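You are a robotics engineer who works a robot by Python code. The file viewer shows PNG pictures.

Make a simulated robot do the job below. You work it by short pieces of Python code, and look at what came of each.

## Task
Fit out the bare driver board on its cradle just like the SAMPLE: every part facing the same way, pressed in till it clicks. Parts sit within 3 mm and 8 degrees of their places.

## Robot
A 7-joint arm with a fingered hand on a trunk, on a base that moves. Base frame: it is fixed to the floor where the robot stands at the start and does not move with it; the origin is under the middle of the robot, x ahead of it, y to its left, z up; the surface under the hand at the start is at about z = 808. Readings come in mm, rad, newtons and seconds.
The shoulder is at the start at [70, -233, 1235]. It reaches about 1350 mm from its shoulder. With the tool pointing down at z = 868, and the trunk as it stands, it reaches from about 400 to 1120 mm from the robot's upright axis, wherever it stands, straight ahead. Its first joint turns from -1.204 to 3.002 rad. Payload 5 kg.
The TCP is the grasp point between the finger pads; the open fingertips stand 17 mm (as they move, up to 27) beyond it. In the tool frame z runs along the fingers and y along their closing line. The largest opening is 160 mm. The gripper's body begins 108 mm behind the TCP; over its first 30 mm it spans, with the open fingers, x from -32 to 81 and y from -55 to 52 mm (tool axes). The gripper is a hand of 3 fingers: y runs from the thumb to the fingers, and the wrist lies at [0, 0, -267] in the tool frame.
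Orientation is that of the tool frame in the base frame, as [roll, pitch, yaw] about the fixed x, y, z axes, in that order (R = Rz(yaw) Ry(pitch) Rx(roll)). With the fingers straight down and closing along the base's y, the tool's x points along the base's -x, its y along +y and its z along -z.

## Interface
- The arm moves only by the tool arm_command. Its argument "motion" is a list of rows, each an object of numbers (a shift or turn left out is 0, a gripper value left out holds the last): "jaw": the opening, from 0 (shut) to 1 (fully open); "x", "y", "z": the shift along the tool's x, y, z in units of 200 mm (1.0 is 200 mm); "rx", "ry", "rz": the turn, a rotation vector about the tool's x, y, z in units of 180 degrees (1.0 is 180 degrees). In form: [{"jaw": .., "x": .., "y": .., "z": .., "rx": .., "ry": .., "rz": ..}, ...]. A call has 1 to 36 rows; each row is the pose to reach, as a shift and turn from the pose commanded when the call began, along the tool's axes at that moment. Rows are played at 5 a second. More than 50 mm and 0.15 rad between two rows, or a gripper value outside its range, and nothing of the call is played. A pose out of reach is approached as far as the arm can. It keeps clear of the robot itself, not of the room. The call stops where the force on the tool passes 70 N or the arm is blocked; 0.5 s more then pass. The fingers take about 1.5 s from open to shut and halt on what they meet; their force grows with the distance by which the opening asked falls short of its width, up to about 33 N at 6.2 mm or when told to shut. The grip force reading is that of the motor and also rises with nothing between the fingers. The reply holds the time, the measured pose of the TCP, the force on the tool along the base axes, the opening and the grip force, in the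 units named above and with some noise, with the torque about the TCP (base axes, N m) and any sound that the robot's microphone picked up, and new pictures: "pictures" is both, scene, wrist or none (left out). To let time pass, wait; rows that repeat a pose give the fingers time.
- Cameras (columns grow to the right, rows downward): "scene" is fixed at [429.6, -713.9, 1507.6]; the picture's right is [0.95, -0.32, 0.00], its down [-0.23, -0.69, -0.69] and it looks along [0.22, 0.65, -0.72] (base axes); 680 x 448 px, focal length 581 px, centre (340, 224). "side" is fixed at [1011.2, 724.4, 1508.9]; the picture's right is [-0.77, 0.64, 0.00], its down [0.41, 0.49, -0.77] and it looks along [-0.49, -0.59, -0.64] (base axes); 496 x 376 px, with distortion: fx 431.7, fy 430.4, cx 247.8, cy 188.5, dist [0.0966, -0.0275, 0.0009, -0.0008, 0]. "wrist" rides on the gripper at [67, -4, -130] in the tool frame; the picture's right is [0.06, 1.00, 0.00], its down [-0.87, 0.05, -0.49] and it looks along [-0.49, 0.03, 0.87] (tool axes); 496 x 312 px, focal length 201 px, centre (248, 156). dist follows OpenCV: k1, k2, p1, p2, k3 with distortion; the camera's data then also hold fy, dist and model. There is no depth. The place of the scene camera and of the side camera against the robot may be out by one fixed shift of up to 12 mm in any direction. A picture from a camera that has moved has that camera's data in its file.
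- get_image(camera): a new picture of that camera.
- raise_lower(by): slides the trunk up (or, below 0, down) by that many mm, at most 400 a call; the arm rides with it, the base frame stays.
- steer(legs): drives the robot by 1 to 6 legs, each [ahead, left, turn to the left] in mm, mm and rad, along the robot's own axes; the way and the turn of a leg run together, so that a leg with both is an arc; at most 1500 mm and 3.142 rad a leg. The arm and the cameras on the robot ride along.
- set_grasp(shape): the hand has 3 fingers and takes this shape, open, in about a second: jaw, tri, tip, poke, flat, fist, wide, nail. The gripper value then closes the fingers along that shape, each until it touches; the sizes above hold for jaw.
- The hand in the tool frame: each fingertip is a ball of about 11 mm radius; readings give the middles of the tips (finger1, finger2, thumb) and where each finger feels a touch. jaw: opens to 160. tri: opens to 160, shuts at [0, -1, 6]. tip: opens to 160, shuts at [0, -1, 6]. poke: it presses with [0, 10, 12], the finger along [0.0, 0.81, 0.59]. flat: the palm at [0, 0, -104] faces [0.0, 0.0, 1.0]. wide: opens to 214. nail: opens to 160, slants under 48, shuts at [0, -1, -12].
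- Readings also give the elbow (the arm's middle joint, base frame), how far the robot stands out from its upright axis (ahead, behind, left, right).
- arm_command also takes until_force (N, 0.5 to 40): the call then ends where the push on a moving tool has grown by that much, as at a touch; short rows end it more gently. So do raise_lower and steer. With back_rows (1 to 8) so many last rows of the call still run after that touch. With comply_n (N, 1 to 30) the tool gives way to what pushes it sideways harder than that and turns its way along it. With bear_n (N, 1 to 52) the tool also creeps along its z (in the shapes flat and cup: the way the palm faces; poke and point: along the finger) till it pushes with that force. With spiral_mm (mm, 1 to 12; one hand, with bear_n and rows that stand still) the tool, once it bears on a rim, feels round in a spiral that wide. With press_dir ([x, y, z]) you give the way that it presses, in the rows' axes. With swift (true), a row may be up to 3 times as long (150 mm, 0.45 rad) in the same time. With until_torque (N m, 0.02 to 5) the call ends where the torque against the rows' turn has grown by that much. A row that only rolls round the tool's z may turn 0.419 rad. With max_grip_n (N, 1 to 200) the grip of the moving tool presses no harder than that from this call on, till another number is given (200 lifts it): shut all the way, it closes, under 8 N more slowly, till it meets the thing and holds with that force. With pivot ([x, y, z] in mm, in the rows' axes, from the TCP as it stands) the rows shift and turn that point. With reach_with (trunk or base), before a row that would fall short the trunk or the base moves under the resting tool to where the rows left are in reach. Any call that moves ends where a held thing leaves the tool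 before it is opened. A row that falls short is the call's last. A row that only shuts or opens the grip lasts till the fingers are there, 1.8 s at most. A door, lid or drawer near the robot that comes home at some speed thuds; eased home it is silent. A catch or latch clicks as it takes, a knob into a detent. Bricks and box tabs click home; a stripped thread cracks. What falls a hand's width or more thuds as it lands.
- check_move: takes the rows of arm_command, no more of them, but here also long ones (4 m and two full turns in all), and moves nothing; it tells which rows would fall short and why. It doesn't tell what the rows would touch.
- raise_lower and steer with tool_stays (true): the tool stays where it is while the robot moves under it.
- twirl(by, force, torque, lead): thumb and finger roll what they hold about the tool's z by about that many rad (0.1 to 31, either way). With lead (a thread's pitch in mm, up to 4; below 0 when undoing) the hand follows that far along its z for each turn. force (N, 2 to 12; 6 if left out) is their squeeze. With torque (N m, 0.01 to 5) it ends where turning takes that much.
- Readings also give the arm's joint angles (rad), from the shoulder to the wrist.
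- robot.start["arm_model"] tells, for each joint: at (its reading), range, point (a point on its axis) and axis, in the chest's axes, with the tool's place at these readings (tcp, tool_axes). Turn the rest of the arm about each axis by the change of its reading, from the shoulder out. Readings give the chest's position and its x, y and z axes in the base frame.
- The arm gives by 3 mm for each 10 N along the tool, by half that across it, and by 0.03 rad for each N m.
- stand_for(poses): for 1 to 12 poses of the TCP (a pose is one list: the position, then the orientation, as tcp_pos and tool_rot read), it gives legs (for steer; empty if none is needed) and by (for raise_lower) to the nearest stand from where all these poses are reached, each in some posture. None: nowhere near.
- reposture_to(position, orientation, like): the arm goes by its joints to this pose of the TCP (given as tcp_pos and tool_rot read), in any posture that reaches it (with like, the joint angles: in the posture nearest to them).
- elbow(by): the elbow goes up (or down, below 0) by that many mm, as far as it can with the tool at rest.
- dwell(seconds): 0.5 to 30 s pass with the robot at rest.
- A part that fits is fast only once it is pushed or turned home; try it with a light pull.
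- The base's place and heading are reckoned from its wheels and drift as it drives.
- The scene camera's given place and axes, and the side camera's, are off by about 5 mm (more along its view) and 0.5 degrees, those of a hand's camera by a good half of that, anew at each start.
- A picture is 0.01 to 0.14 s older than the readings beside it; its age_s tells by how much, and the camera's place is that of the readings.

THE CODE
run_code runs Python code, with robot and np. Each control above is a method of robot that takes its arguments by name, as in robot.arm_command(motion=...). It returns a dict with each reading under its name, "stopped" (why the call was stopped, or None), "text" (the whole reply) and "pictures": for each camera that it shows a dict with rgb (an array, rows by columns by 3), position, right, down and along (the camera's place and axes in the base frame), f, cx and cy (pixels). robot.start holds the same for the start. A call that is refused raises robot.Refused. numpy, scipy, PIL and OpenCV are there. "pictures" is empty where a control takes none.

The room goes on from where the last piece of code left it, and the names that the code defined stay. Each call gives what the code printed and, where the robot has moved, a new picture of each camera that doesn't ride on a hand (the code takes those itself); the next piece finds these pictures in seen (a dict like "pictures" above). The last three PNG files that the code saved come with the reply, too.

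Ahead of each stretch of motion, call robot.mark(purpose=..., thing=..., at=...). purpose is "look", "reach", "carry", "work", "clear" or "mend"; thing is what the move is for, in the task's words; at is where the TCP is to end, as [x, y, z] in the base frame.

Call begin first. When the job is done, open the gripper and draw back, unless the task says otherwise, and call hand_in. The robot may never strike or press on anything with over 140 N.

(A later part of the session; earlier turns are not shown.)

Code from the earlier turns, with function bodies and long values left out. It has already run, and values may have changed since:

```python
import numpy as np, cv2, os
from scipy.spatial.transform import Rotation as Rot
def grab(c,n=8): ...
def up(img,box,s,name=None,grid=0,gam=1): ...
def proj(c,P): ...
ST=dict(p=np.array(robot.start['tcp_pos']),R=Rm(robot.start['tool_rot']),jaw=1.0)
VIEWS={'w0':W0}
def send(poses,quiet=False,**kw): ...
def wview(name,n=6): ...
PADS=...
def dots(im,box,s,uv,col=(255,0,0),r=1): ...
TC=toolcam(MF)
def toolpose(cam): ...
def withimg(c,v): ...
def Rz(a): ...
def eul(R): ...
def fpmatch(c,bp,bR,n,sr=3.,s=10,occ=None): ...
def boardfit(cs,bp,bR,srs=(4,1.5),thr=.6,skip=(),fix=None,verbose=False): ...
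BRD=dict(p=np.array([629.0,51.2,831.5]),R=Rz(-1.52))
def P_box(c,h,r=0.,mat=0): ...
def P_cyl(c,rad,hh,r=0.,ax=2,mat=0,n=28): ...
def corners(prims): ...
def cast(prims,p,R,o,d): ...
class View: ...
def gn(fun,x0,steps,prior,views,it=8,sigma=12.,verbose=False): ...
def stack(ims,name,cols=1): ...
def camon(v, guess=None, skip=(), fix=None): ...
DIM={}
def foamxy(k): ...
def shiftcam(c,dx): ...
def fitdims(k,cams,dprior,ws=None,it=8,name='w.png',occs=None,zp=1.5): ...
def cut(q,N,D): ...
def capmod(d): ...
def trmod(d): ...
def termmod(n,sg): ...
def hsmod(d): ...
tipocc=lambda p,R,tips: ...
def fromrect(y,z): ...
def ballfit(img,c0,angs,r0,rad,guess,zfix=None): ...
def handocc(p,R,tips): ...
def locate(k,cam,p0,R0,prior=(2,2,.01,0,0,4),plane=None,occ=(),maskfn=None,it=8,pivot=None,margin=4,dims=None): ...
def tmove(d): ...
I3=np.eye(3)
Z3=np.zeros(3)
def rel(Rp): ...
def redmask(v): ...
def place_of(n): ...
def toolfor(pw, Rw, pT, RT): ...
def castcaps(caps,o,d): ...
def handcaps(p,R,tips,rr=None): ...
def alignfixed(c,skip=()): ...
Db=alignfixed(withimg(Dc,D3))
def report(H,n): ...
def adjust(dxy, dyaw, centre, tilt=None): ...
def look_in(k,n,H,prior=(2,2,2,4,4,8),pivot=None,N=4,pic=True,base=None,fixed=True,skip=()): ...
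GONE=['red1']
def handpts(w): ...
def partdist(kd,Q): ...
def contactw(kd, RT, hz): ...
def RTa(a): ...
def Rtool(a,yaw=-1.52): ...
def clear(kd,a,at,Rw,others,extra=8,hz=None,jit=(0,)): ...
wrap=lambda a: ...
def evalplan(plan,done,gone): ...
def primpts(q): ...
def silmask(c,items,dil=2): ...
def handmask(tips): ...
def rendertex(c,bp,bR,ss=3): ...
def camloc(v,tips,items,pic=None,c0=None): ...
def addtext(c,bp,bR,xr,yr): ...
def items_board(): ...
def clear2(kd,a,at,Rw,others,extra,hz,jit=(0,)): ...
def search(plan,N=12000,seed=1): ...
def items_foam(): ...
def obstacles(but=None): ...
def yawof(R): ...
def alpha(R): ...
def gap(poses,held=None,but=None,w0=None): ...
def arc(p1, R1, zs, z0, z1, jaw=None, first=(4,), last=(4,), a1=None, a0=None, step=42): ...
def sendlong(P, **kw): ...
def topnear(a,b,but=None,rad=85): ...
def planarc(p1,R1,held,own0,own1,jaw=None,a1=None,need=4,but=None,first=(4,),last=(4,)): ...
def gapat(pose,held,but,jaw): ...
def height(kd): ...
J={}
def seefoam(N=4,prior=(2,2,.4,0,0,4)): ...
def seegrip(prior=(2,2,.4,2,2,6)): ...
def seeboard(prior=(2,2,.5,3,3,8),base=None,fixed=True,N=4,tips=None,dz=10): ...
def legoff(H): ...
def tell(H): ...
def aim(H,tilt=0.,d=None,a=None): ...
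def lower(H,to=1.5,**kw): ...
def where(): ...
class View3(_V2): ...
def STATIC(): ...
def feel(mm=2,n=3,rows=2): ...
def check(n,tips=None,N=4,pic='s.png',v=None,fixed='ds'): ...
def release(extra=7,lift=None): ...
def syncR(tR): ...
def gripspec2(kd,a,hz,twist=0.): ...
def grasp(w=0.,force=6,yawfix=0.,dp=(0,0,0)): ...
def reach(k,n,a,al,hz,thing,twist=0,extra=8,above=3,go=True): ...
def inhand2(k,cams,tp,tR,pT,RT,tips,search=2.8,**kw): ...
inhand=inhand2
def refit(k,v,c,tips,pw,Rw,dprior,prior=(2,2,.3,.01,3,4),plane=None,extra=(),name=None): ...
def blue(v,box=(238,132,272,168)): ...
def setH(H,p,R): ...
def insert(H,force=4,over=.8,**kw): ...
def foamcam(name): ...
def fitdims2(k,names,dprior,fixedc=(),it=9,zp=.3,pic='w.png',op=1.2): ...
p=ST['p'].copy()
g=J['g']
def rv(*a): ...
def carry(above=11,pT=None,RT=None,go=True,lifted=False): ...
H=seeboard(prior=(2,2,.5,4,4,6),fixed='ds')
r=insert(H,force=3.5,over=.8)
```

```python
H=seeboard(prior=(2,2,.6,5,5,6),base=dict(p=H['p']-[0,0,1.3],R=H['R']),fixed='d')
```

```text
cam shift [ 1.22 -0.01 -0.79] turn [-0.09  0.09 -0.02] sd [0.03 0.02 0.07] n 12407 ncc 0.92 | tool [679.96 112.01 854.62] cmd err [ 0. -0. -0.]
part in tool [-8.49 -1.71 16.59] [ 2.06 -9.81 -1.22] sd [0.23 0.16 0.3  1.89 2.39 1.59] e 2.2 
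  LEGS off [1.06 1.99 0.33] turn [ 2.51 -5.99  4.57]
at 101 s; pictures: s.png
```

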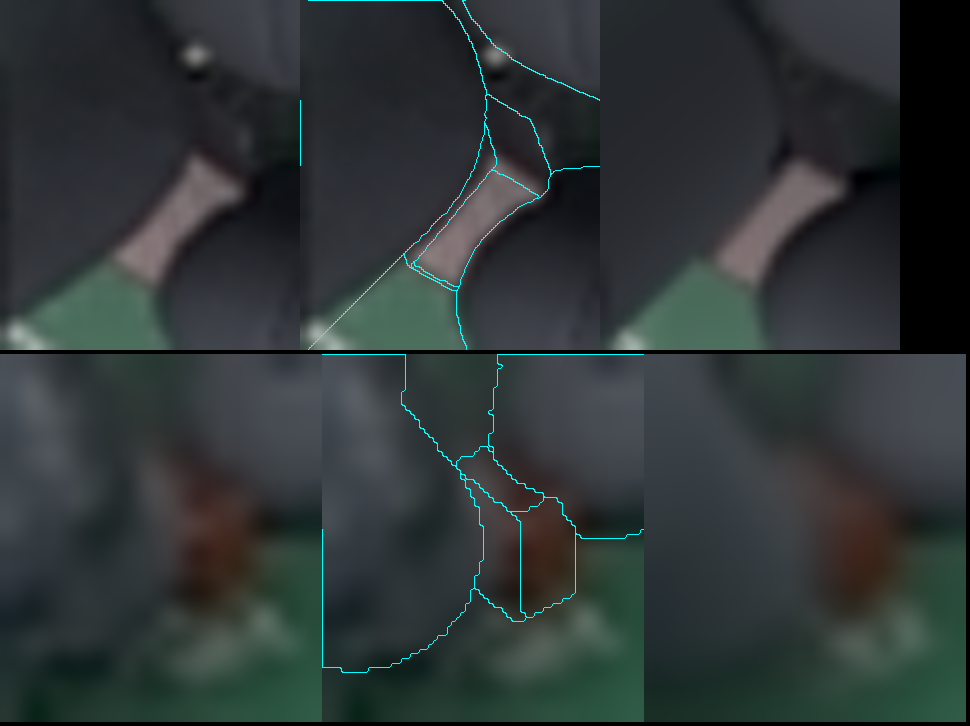

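```python
def retry(d,force=3,yaw=0,depth=7.):
    H=J['H'];p,R=adjust(-np.array(d,float),-yaw,H['pw']-H['tp'])
    P=[(ST['p']+[0,0,.9],ST['R'],None),(p+[0,0,.9],R,None)]+[(p-[0,0,z],R,None) for z in np.linspace(0,depth,7)]
    J['r']=r=send(P,until_force=force);print(r['fingertips']);return r
r=retry([.85,1.35],3,depth=6.6);tp=where()
```

```text
t 102.6 tcp [679.9, 111.4, 855.6] err [0.82 0.71 7.58] rot err deg [ 0.3  -0.41  0.16] F [-0.1, 0.4, 2.1] T [0.0, 0.03, -0.04] w 1.9 ff 5.8 stop stopped in row 5: the force on the tool changed by as much as was asked; the commanded pose now lies on the row's line, as far along as the tool got
   | touch: [-, [-11.6, 4.4, 5.1], [-6.3, -3.7, 3.9]]
   | joints allow a turn about the tool's z of: [3.665, -2.618]
   | stopped in row 5: the force on the tool changed by as much as was asked; the commanded pose now lies on the row's line, as far along as the tool got
[[15.2, 6.2, 4.5], [-14.6, 10.5, 5.2], [0.1, -9.8, 2.9]]
tool [679.21 111.21 854.46] part seat over board [-0.33  0.86  6.62]
at 103 s; pictures: scene, side
```

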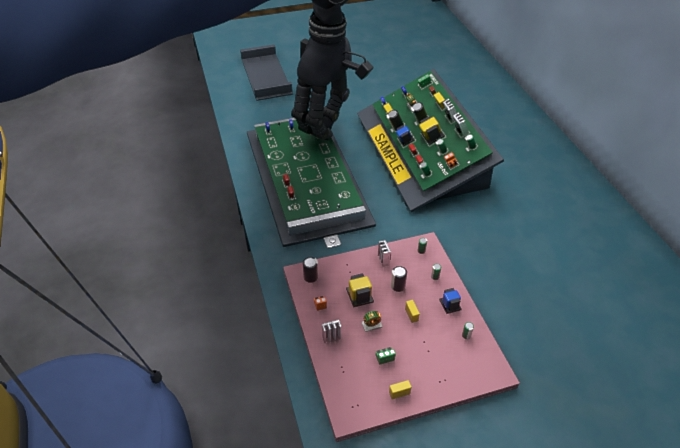

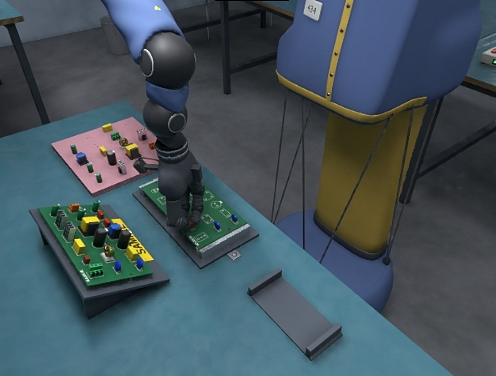

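```python
r=feel(2,2.5);tp=where()
up(VIEWS['last']['rgbf'],(205,100,305,185),8,'w.png',10,.6)
```

```text
t 118.9 tcp [680.1, 113.4, 855.8] err [0.89 2.19 1.34] rot err deg [ 0.22 -0.4   0.04] F [-0.4, 0.9, 2.0] T [-0.03, 0.03, 0.03] w 0.1 ff 5.2 stop None
   | mean force: [-0.05, -0.06, 1.22]
   | touch: [-, [-10.6, 3.6, 5.4], [-5.5, -2.0, 6.0]]
   | joints allow a turn about the tool's z of: [3.665, -2.618]
   | the tool went since the first touch: [0.4, 0.9, 0.4]
[[14.9, 7.6, 4.6], [-14.5, 9.8, 5.6], [-0.3, -10.1, 5.1]]
tool [679.27 112.34 854.95] part seat over board [-0.32  1.99  7.11]
at 119 s; pictures: scene, side, w.png
```

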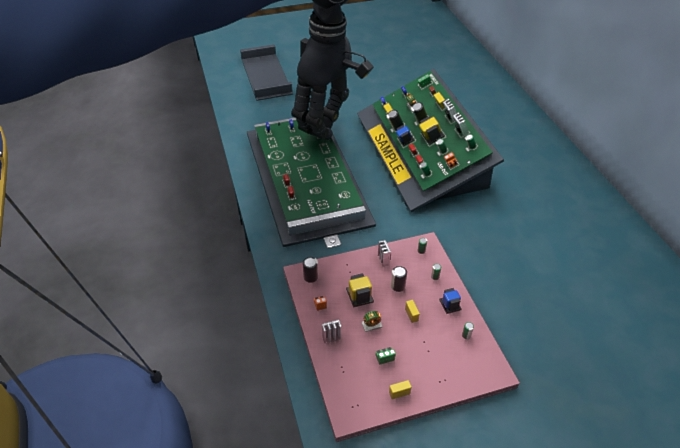

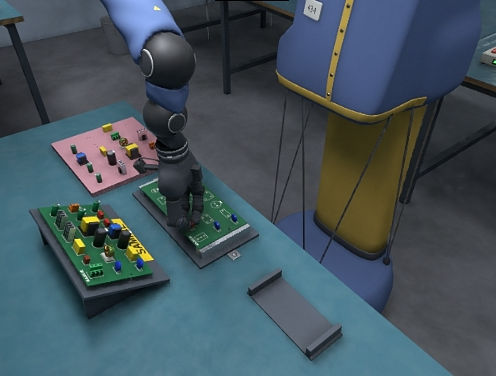

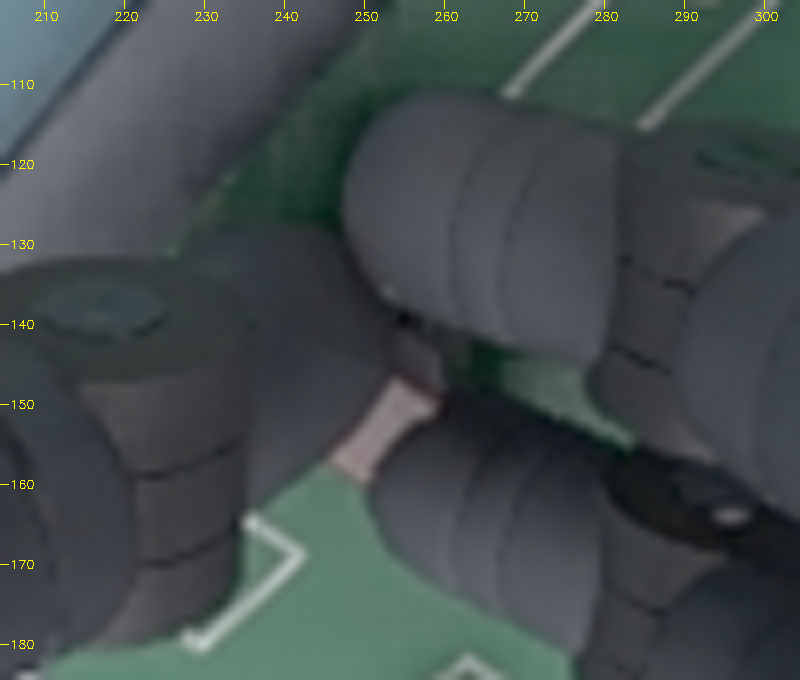

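```python
v=wview('fuse_x',12);Dv=withimg(Db,grab('side',16));tips=J['r']['fingertips']
c,msg=camloc(v,tips,items_board()+[('fuse',place_of('fuse')+[0,0,5],BRD['R'])]);tp,tR=toolpose(c);print(msg,tp,eul(tR))
for z0,pr in((18.3,.3),(17,.3),(19,1)):
    A=inhand('fuse',[c,Dv],tp,tR,np.array([-7.8,-.8,z0]),J['g']['RT']@rv(0,-4,-6),tips,prior=(2,2,pr,6,6,6),pivot=(0,0,12),plane=(BRD['p'],BRD['R']),search=0);A.update(tp=tp,tR=tR);tell(A)
def overlay(cam,box,s,gam=.5,gain=1.,extra=()):
    im=up(cam['rgbf']*gain,box,s,None,5,gam)
    for q in PADS[J['kd']]:dots(im,box,s,proj(cam,place_of(J['n'])+BRD['R']@[q[0],q[1],0]),(255,0,0),3)
    for P,col in extra:dots(im,box,s,proj(cam,P),col,2)
    return im
legs=np.array([A['pw']+A['Rw']@[q[0],q[1],-z] for q in PADS['fuse'] for z in np.linspace(0,6.5,6)])
u=proj(Dv,place_of('fuse')+[0,0,8])[0].astype(int)
stack([overlay(c,(238,128,272,164),20,.55,1.6,[(legs,(0,255,255))]),overlay(Dv,(u[0]-10,u[1]-10,u[0]+10,u[1]+10),36,.6,1.3,[(legs,(0,255,255))])],'w.png',2)
stack([q.pic() for q in A['V']],'s.png')
stack([up(VIEWS[k]['rgbf']*1.6,(238,128,272,164),11,None,5,.55) for k in['fuse_g','fuse_l']+[k for k in VIEWS if k.startswith('fuse_b')]+['fuse_x']],'d.png',5)
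```

```text
shift [ 1.13  1.39 -0.77] turn [-0.2   0.23  0.14] sd [0.03 0.02 0.07] n 12414 ncc 0.93 [679.27 112.34 854.95] [176.93   2.14 -53.64]
part in tool [-9.17 -0.15 18.05] [ 3.04 -6.04 -2.02] sd [0.19 0.17 0.23 1.73 2.3  1.51] e 2.2 
  LEGS off [-1.83  1.95 -0.71] turn [ 3.27 -2.14  3.81]
part in tool [-8.47 -0.39 16.95] [ 0.74 -6.74  0.37] sd [0.17 0.15 0.22 1.56 1.96 1.34] e 2.2 
  LEGS off [-1.04  1.31  0.35] turn [ 1.1  -2.95  6.28]
part in tool [-8.59 -1.48 17.39] [  4.72 -10.95  -2.82] sd [0.2  0.2  0.35 1.49 2.5  1.76] e 2.1 
  LEGS off [ 0.16  2.53 -0.08] turn [ 5.18 -6.95  2.94]
at 119 s; pictures: w.png, s.png, d.png
```

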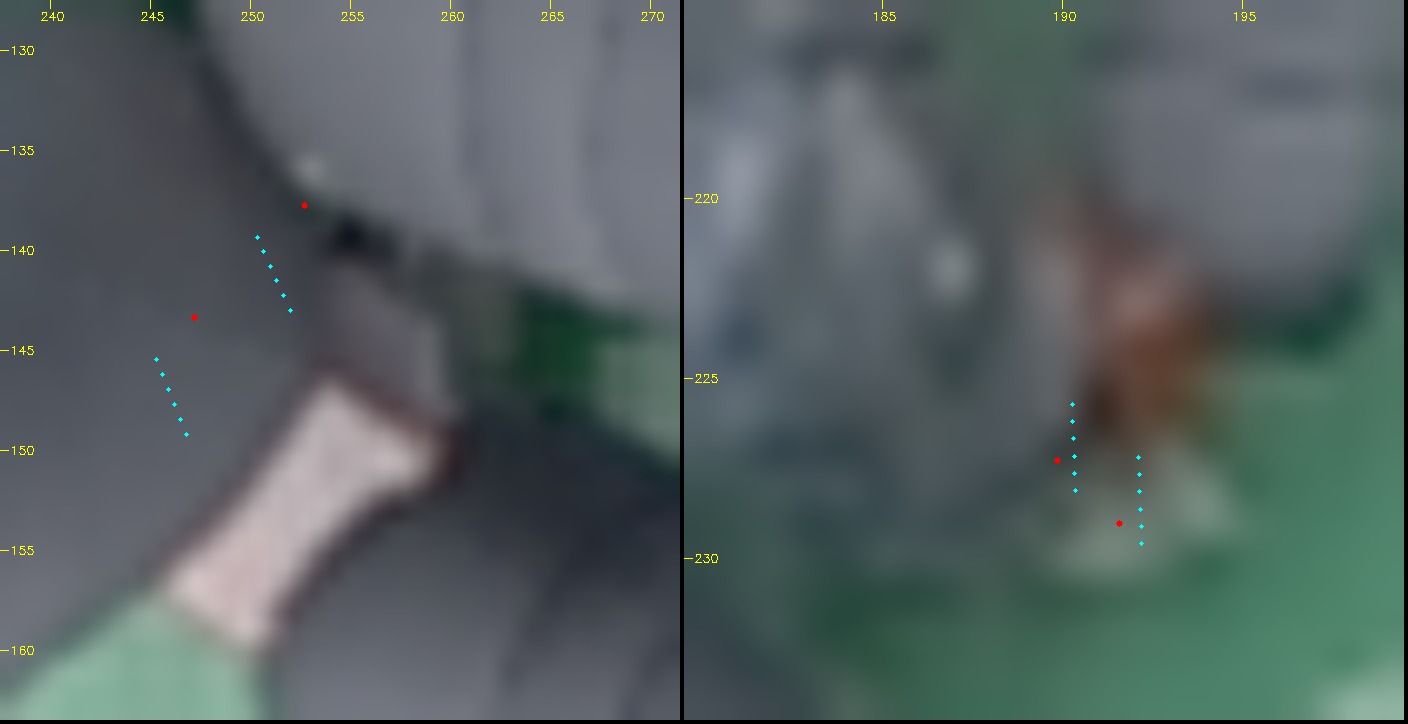

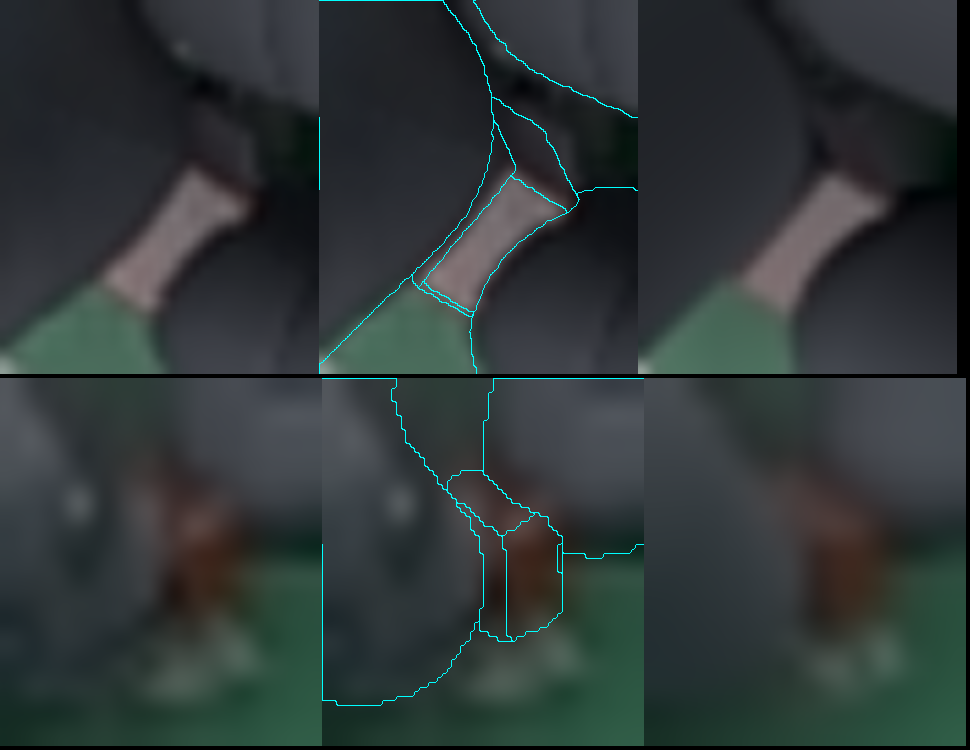

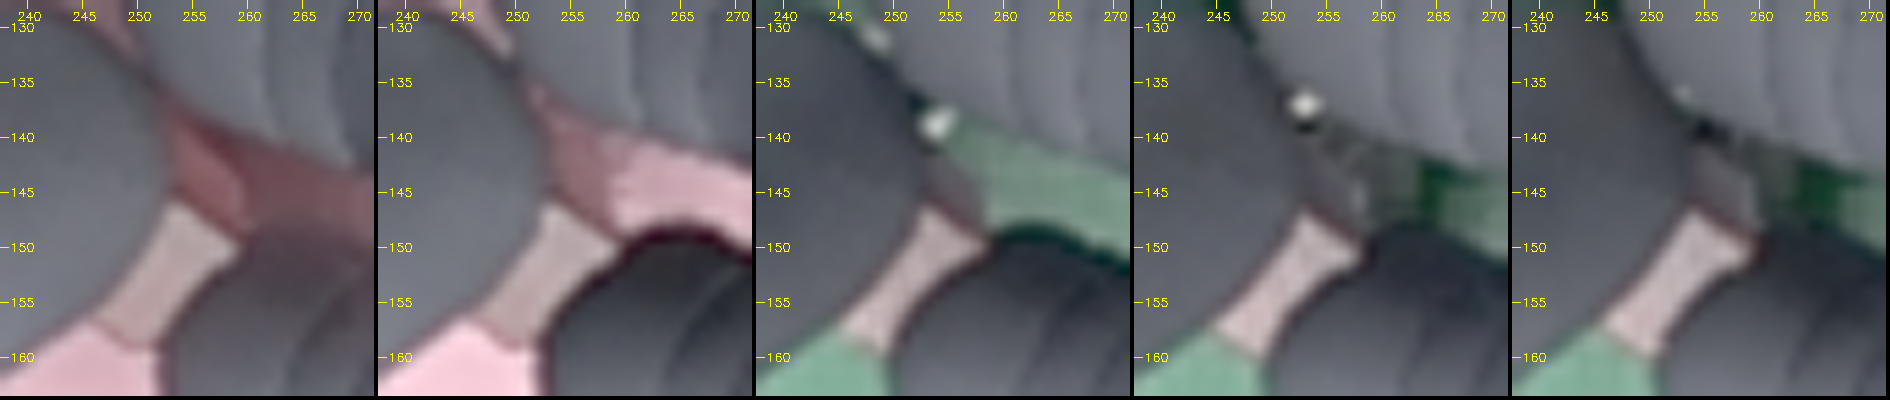

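```python
def gam(c,g=.5):
    q=dict(c);q['rgbf']=(255*(np.clip(c['rgbf'],1,255)/255)**g).astype(np.float32)*1.3;return q
def boxlines(kd,p,R):
    C=corners([P_box((0,0,DIM[kd][2]/2),np.array(DIM[kd][:3])/2-.3)]);L=[]
    for a in C:
        for b in C:
            if np.sum(a!=b)==1:L+=[p+R@(a+(b-a)*t) for t in np.linspace(0,1,14)]
    return np.array(L)
kb=[k for k in VIEWS if k.startswith('fuse_b')]
ims=[]
for k in['fuse_g','fuse_l',kb[0],'fuse_x']:
    vv=VIEWS[k];tips_=vv['read']['fingertips']
    if k in('fuse_g','fuse_l'):cc_=withimg(TC,vv);tp_,tR_=Z3,I3;pl=None
    else:cc_,msg=camloc(vv,tips_,items_board()+[('fuse',place_of('fuse')+[0,0,8],BRD['R'])]);tp_,tR_=toolpose(cc_);pl=(BRD['p'],BRD['R'])
    A=inhand('fuse',[gam(cc_)],tp_,tR_,np.array([-8.1,0,18.]),J['g']['RT']@rv(0,-1,-5),tips_,prior=(1.5,1.5,.15,4,4,4),pivot=(0,0,12),plane=pl,search=0,margin=2,tprior=.7);A.update(tp=tp_,tR=tR_)
    print(k,'top',A['p']+A['R']@[0,0,12.9],'mid of tips',(A['tips'][1]*11.5+A['tips'][2]*10.4)/21.9);tell(A)
    box=(238,128,272,164);im=up(cc_['rgbf']*1.6,box,14,None,5,.55);im2=im.copy();dots(im2,box,14,proj(cc_,boxlines('fuse',A['pw'],A['Rw'])),(0,255,255),1);ims+=[im,im2]
stack(ims,'s.png',4)
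```

```text
fuse_g top [-8.6   0.09  5.12] mid of tips [-7.62  0.42  4.64]
part in tool [-7.88  0.18 18.  ] [-2.85 -1.47 -6.27] sd [0.18 0.12 0.14 1.05 1.69 1.46] e 2.8 
  LEGS off [-678.95 -135.98 -807.01] turn [161.31 -75.58  -4.11]
fuse_l top [-7.95  0.29  5.03] mid of tips [-7.44  0.31  4.21]
part in tool [-8.43 -0.31 17.91] [ 3.28 -0.9  -6.78] sd [0.13 0.12 0.11 1.06 1.45 1.41] e 3.2 
  LEGS off [-680.08 -136.85 -807.1 ] turn [-160.32   74.24   -1.17]
fuse_b43 top [-8.33 -0.14  5.19] mid of tips [-7.72 -0.51  4.63]
part in tool [-8.43 -1.04 18.06] [ 2.68 -3.02 -6.91] sd [0.19 0.11 0.12 0.86 1.54 1.89] e 3.3 
  LEGS off [-1.51 -1.42  6.05] turn [ 2.62  1.17 -0.58]
fuse_x top [-9.39  1.36  5.06] mid of tips [-8.55 -0.24  5.36]
part in tool [-10.12   0.94  17.93] [ 3.73  0.19 -1.6 ] sd [0.13 0.13 0.13 1.25 1.87 1.05] e 3.0 
  LEGS off [-3.98  2.04 -0.48] turn [3.66 4.12 4.22]
at 119 s; pictures: s.png
```

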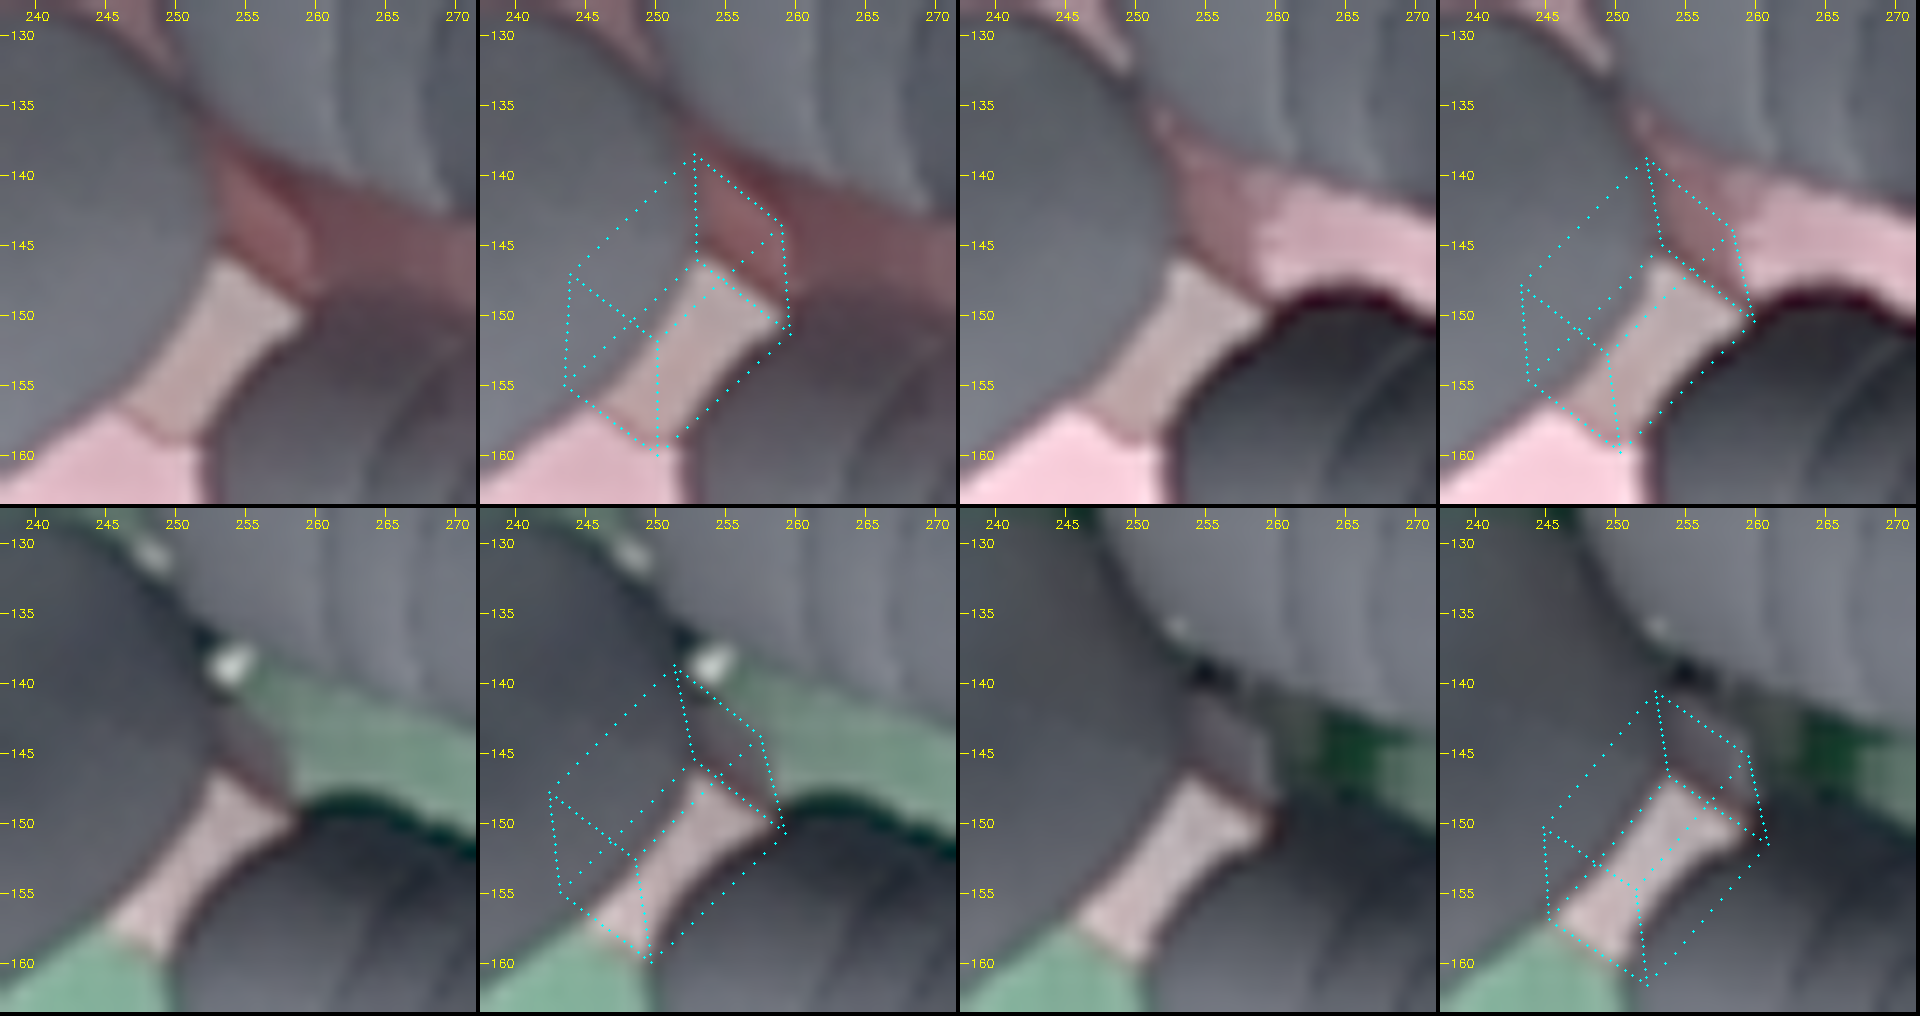

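```python
robot.mark(purpose='mend',thing='brown fuse',at=[681,111,850])
ST['p']=tp.copy();p=ST['p']+BRD['R']@[2.,-1.6,0]
J['r']=r=send([(ST['p']+[0,0,1.5],ST['R'],None),(p+[0,0,3.5],ST['R'],None)]);print(r['fingertips'])
def seefuse(name,prior=(1.5,1.5,.3,4,4,4),p0=(-8.6,.3,18.),R0=None):
    vv=wview(name,12);tips_=J['r']['fingertips'];cc_,msg=camloc(vv,tips_,items_board()+[('fuse',place_of('fuse')+[0,0,9],BRD['R'])]);tp_,tR_=toolpose(cc_);print(tp_,tp_-ST['p'])
    Dv=withimg(Db,grab('side',12));ims=[];R0=J['g']['RT']@rv(2,-1,-4) if R0 is None else R0
    for cs in([gam(cc_)],[gam(cc_),gam(Dv)]):
        A=inhand('fuse',cs,tp_,tR_,np.array(p0),R0,tips_,prior=prior,pivot=(0,0,12),plane=(BRD['p'],BRD['R']),search=0,margin=2,tprior=.7);A.update(tp=tp_,tR=tR_)
        print('top',A['p']+A['R']@[0,0,12.9],A['tips'].ravel());tell(A)
        box=(238,128,272,164);im=up(cc_['rgbf']*1.6,box,14,None,5,.55);im2=im.copy();dots(im2,box,14,proj(cc_,boxlines('fuse',A['pw'],A['Rw'])),(0,255,255),1)
        u=proj(Dv,A['pw']+[0,0,5])[0].astype(int);box=(u[0]-8,u[1]-8,u[0]+9,u[1]+9);i3=up(Dv['rgbf']*1.3,box,28,None,5,.6);dots(i3,box,28,proj(Dv,boxlines('fuse',A['pw'],A['Rw'])),(0,255,255),1);ims+=[im,im2,i3]
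    stack(ims,'s.png',3);J['H']=A;ST['p']=tp_.copy();return A
H=seefuse('fuse_y')
```

```text
t 119.6 tcp [681.4, 110.9, 858.1] err [ 0.18  0.21 -0.35] rot err deg [ 0.33 -0.46 -0.02] F [-0.1, 0.6, -0.4] T [-0.02, 0.01, 0.0] w 0.1 ff 6.6 stop None
   | touch: [-, [-11.4, 3.7, 6.4], [-6.2, -2.2, 4.4]]
   | joints allow a turn about the tool's z of: [3.665, -2.618]
[[14.9, 7.6, 4.6], [-14.4, 11.0, 5.9], [-0.3, -10.1, 5.1]]
[681.2  110.03 857.03] [-0.03 -0.66 -1.43]
top [-7.98  0.3   5.05] [ 14.89   7.43   4.6  -15.3   10.17   5.9   -0.04 -10.71   5.1 ]
part in tool [-8.42  0.57 17.94] [ 0.95  2.08 -2.59] sd [0.24 0.12 0.2  1.19 2.26 1.59] e 3.4 
  LEGS off [-0.8  -1.67  1.5 ] turn [0.73 5.79 3.33]
top [-9.05  0.7   4.74] [ 14.86   7.43   4.6  -15.22  10.11   5.9   -0.26 -10.84   5.1 ]
part in tool [-8.32  0.31 17.61] [-1.71 -3.24 -4.89] sd [0.19 0.11 0.18 1.18 1.52 1.65] e 3.4 
  LEGS off [ 0.1  -1.85  1.77] turn [-1.73  0.33  1.12]
at 120 s; pictures: scene, side, s.png
```

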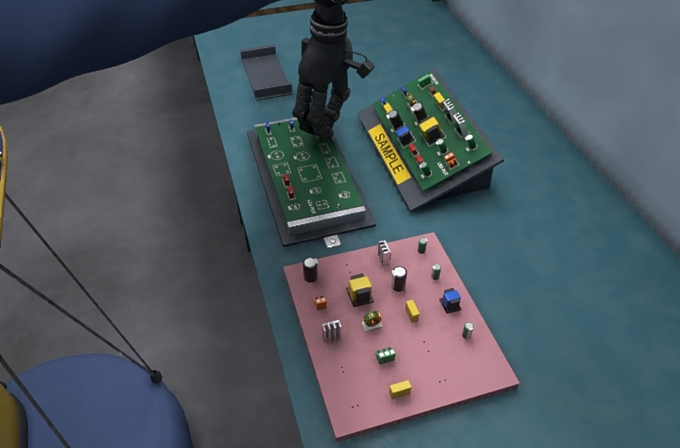

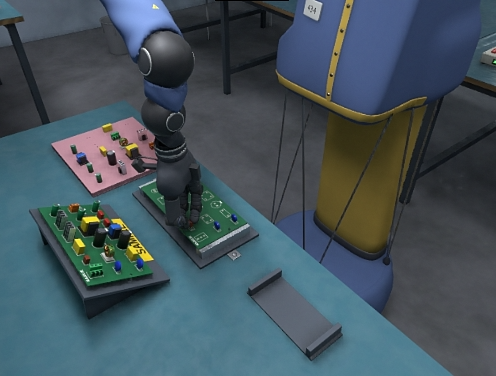

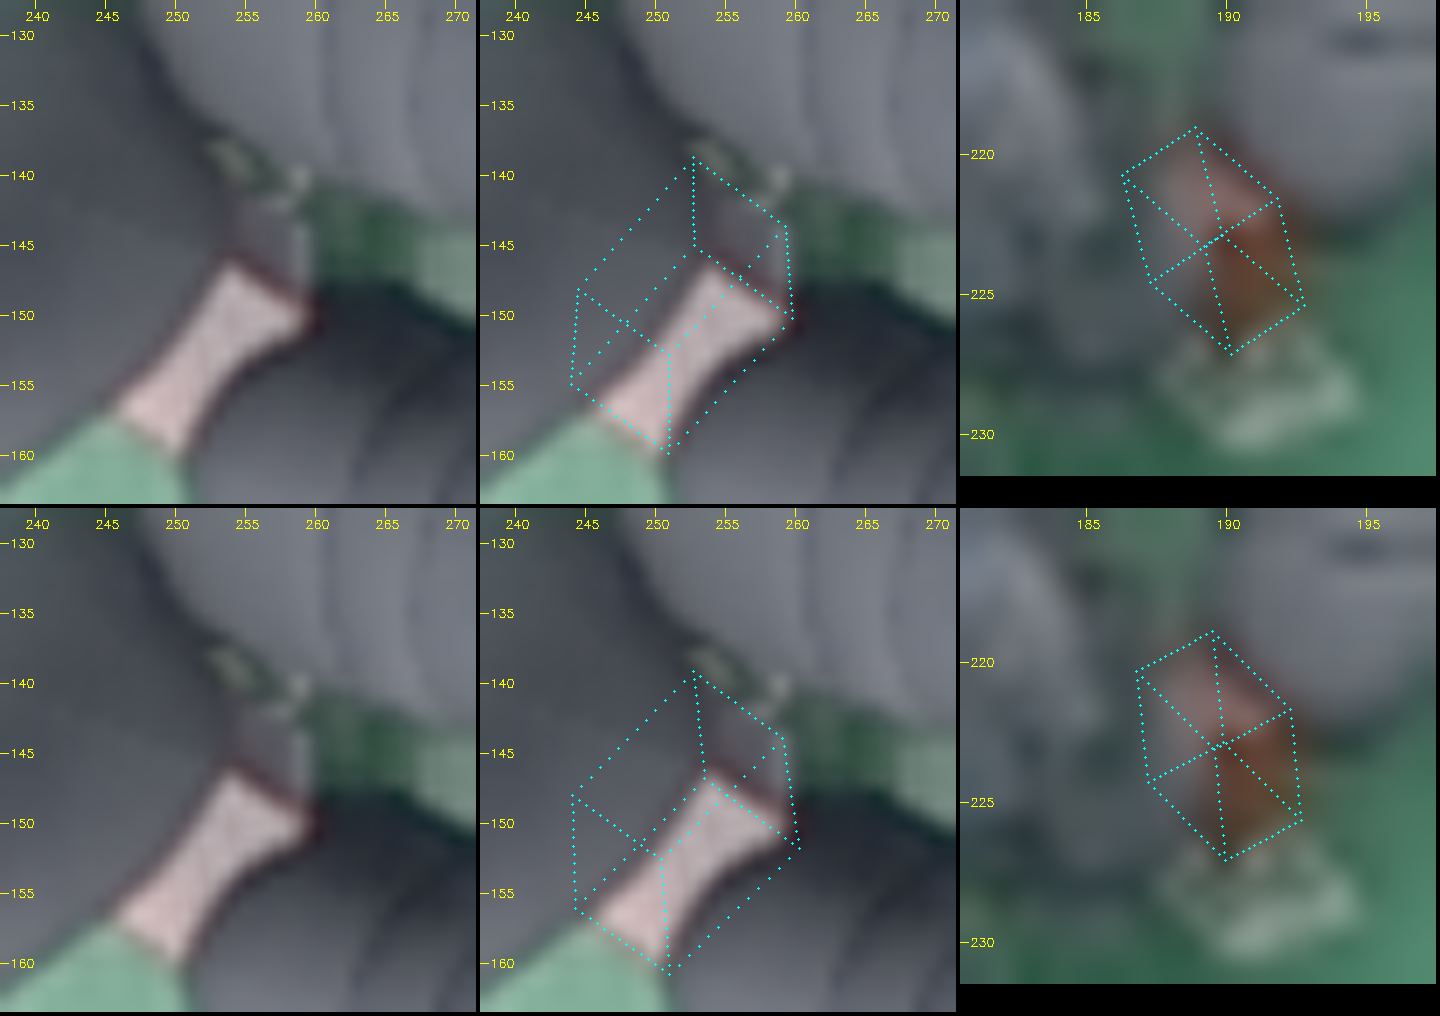

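```python
import inspect
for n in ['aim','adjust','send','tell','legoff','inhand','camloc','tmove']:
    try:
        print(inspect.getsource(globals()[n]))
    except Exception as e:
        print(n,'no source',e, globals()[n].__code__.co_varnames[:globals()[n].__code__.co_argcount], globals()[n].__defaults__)
H=seefuse('fuse_z')
print(place_of('fuse'),PADS['fuse'] if 'fuse' in PADS else None, DIM.get('fuse'))
```

```text
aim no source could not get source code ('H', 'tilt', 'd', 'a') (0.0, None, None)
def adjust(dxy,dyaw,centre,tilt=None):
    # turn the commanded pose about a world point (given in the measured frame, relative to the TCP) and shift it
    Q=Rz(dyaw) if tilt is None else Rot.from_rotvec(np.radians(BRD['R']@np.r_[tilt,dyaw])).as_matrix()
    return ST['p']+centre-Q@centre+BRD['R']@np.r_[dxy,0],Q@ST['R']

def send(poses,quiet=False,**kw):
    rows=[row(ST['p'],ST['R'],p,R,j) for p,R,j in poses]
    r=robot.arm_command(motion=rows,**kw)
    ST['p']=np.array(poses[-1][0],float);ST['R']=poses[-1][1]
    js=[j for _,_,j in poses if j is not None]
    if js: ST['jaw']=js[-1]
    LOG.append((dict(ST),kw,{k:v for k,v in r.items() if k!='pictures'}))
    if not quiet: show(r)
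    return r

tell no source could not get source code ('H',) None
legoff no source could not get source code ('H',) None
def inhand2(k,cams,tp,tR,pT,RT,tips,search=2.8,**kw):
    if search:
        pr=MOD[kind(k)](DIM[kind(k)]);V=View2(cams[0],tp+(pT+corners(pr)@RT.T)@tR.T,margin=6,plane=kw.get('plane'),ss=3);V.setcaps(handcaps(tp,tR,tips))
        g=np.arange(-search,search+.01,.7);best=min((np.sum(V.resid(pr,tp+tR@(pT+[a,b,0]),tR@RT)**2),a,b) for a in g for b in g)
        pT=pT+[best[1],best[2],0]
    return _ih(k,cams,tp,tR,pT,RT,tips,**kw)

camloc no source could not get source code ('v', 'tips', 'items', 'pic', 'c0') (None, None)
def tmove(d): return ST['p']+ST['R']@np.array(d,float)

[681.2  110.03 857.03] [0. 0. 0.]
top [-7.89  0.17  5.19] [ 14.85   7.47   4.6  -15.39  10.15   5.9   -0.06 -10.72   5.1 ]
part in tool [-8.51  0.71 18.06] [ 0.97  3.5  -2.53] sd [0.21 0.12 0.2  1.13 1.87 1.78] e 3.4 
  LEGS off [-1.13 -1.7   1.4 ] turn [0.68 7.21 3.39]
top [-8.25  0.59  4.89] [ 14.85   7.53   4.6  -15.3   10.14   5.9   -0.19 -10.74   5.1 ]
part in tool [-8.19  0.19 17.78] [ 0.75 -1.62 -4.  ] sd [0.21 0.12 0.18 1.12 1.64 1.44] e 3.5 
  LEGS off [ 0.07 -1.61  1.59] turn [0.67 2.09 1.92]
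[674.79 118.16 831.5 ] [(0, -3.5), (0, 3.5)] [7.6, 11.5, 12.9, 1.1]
at 120 s; pictures: s.png
```

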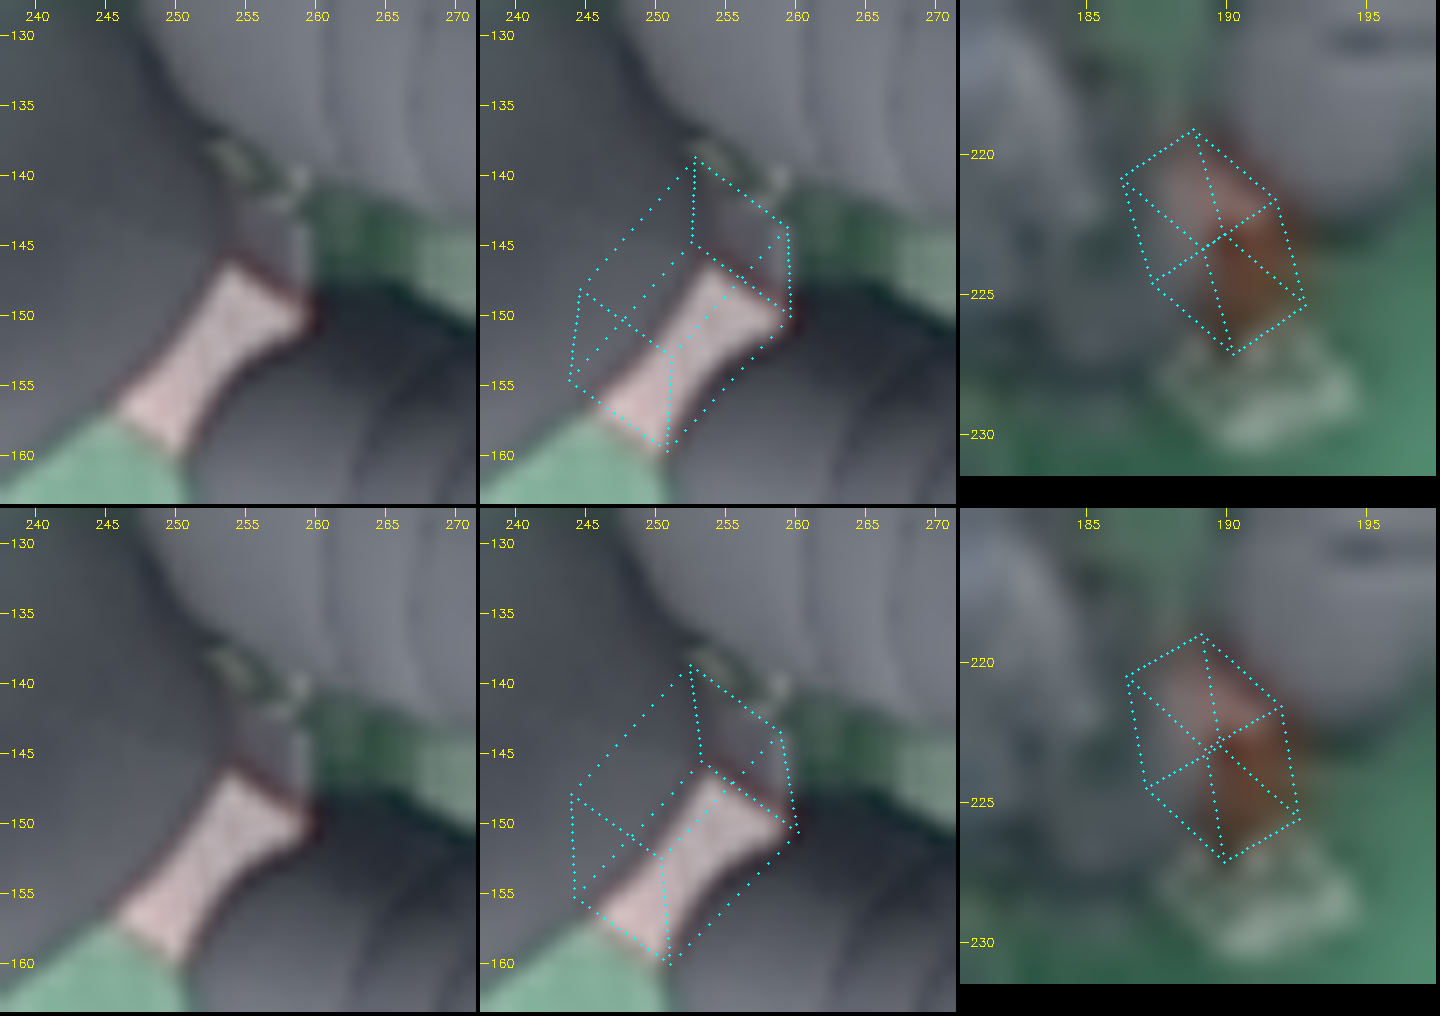

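```python
print(aim(H)); print(aim(H,d=(-.3,-1.6,1.8),a=(0,0,2))); print(legoff(H)); print(ST)
import dis; dis.dis(aim)
```

```text
(array([680.95, 111.43, 857.03]), array([[ 0.57, -0.82, -0.07],
       [-0.82, -0.57, -0.  ],
       [-0.04,  0.06, -1.  ]]), np.float64(1.5932821122923995))
(array([681.31, 111.4 , 857.03]), array([[ 0.56, -0.82, -0.07],
       [-0.82, -0.57, -0.  ],
       [-0.04,  0.06, -1.  ]]), np.float64(1.5932821122923995))
(array([ 0.07, -1.61,  1.59]), array([0.67, 2.09, 1.92]))
{'p': array([681.2 , 110.03, 857.03]), 'R': array([[ 0.59, -0.8 , -0.07],
       [-0.8 , -0.59, -0.  ],
       [-0.04,  0.06, -1.  ]]), 'jaw': 0.0, 'a0': np.float64(57.762107019036534)}
120           RESUME                   0

121           LOAD_GLOBAL              1 (legoff + NULL)
              LOAD_FAST                0 (H)
              CALL                     1
              UNPACK_SEQUENCE          2
              STORE_FAST_STORE_FAST   69 (d0, a0)
              LOAD_FAST                2 (d)
              POP_JUMP_IF_NOT_NONE     2 (to L1)
              LOAD_FAST                4 (d0)
              JUMP_FORWARD            25 (to L2)
      L1:     LOAD_GLOBAL              2 (np)
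              LOAD_ATTR                5 (array + NULL|self)
              LOAD_FAST                2 (d)
              LOAD_GLOBAL              6 (float)
              CALL                     2
      L2:     STORE_FAST_LOAD_FAST    35 (d, a)
              POP_JUMP_IF_NOT_NONE     2 (to L3)
              LOAD_FAST                5 (a0)
              JUMP_FORWARD            25 (to L4)
      L3:     LOAD_GLOBAL              2 (np)
              LOAD_ATTR                5 (array + NULL|self)
              LOAD_FAST                3 (a)
              LOAD_GLOBAL              6 (float)
              CALL                     2
      L4:     STORE_FAST               3 (a)

122           LOAD_FAST                0 (H)
              LOAD_CONST               1 ('pw')
              BINARY_SUBSCR
              LOAD_FAST                0 (H)
              LOAD_CONST               2 ('Rw')
              BINARY_SUBSCR
              BUILD_LIST               0
              LOAD_CONST               3 ((0, 0, -6.5))
              LIST_EXTEND              1
              BINARY_OP                4 (@)
              BINARY_OP                0 (+)
              LOAD_FAST                0 (H)
              LOAD_CONST               4 ('tp')
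              BINARY_SUBSCR
              BINARY_OP               10 (-)
              STORE_FAST               6 (cen)
              LOAD_GLOBAL              9 (adjust + NULL)
              LOAD_FAST                2 (d)
              LOAD_CONST               0 (None)
              LOAD_CONST               5 (2)
              BINARY_SLICE
              UNARY_NEGATIVE
              LOAD_FAST                3 (a)
              LOAD_CONST               5 (2)
              BINARY_SUBSCR
              UNARY_NEGATIVE
              LOAD_FAST_LOAD_FAST     99 (cen, a)
              LOAD_CONST               0 (None)
              LOAD_CONST               5 (2)
              BINARY_SLICE
              UNARY_NEGATIVE
              LOAD_FAST                1 (tilt)
              BINARY_OP                5 (*)
              LOAD_CONST               6 (('tilt',))
              CALL_KW                  4
              UNPACK_SEQUENCE          2
              STORE_FAST_STORE_FAST  120 (p, R)
              LOAD_FAST_LOAD_FAST    120 (p, R)
              LOAD_FAST                4 (d0)
              LOAD_CONST               5 (2)
              BINARY_SUBSCR
              BUILD_TUPLE              3
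              RETURN_VALUE
at 120 s; pictures: none, as the robot has not moved
```

```python
r=insert(H,force=3.5,d=(-.3,-1.65,1.6),a=(0,0,2)); print(r['text']); where()
```

```text
t 121.2 tcp [680.9, 112.7, 855.9] err [-0.41  1.25  7.77] rot err deg [ 0.52 -0.06  0.27] F [-0.7, 0.5, 0.6] T [0.01, 0.0, -0.01] w 0.1 ff 5.8 stop stopped in row 5: the force on the tool changed by as much as was asked; the commanded pose now lies on the row's line, as far along as the tool got
   | touch: [-, [-10.7, 2.9, 6.3], [-6.5, -1.8, 4.7]]
   | joints allow a turn about the tool's z of: [3.665, -2.618]
   | stopped in row 5: the force on the tool changed by as much as was asked; the commanded pose now lies on the row's line, as far along as the tool got
[[14.9, 7.6, 4.6], [-14.4, 11.0, 5.9], [-0.3, -10.1, 5.1]]
time_s: 121.2
tcp_pos: [680.9, 112.7, 855.9]
tool_rot: [3.089, 0.044, -0.966]
ft_force: [-0.7, 0.5, 0.6]
wrist_torque: [0.01, 0.0, -0.01]
grip_width: 0.1
finger_force: 5.8
shape: tip
fingertips: [[14.9, 7.6, 4.6], [-14.4, 11.0, 5.9], [-0.3, -10.1, 5.1]]
touch: [-, [-10.7, 2.9, 6.3], [-6.5, -1.8, 4.7]]
joint angles: [1.848, 0.141, -1.977, 1.751, -1.159, 0.271, -0.579]
elbow: [612.8, -278.2, 1377.3]
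joints allow a turn about the tool's z of: [3.665, -2.618]
trunk travel left (down, up): [-625.0, 315.0]
robot x, y, heading: [0.3, 0.4, -0.002]
stands out: [756.0, 280.0, 280.0, 360.0]
chest position: [5.9, -1.7, 1235.5]
chest axes: [[1.0, 0.0, -0.0049], [0.0, 1.0, 0.0017], [0.0049, -0.0017, 1.0]]
stopped in row 5: the force on the tool changed by as much as was asked; the commanded pose now lies on the row's line, as far along as the tool got
tool [681.46 112.7  855.06] part seat over board [0.58 1.24 6.18]
at 121 s; pictures: scene, side
```

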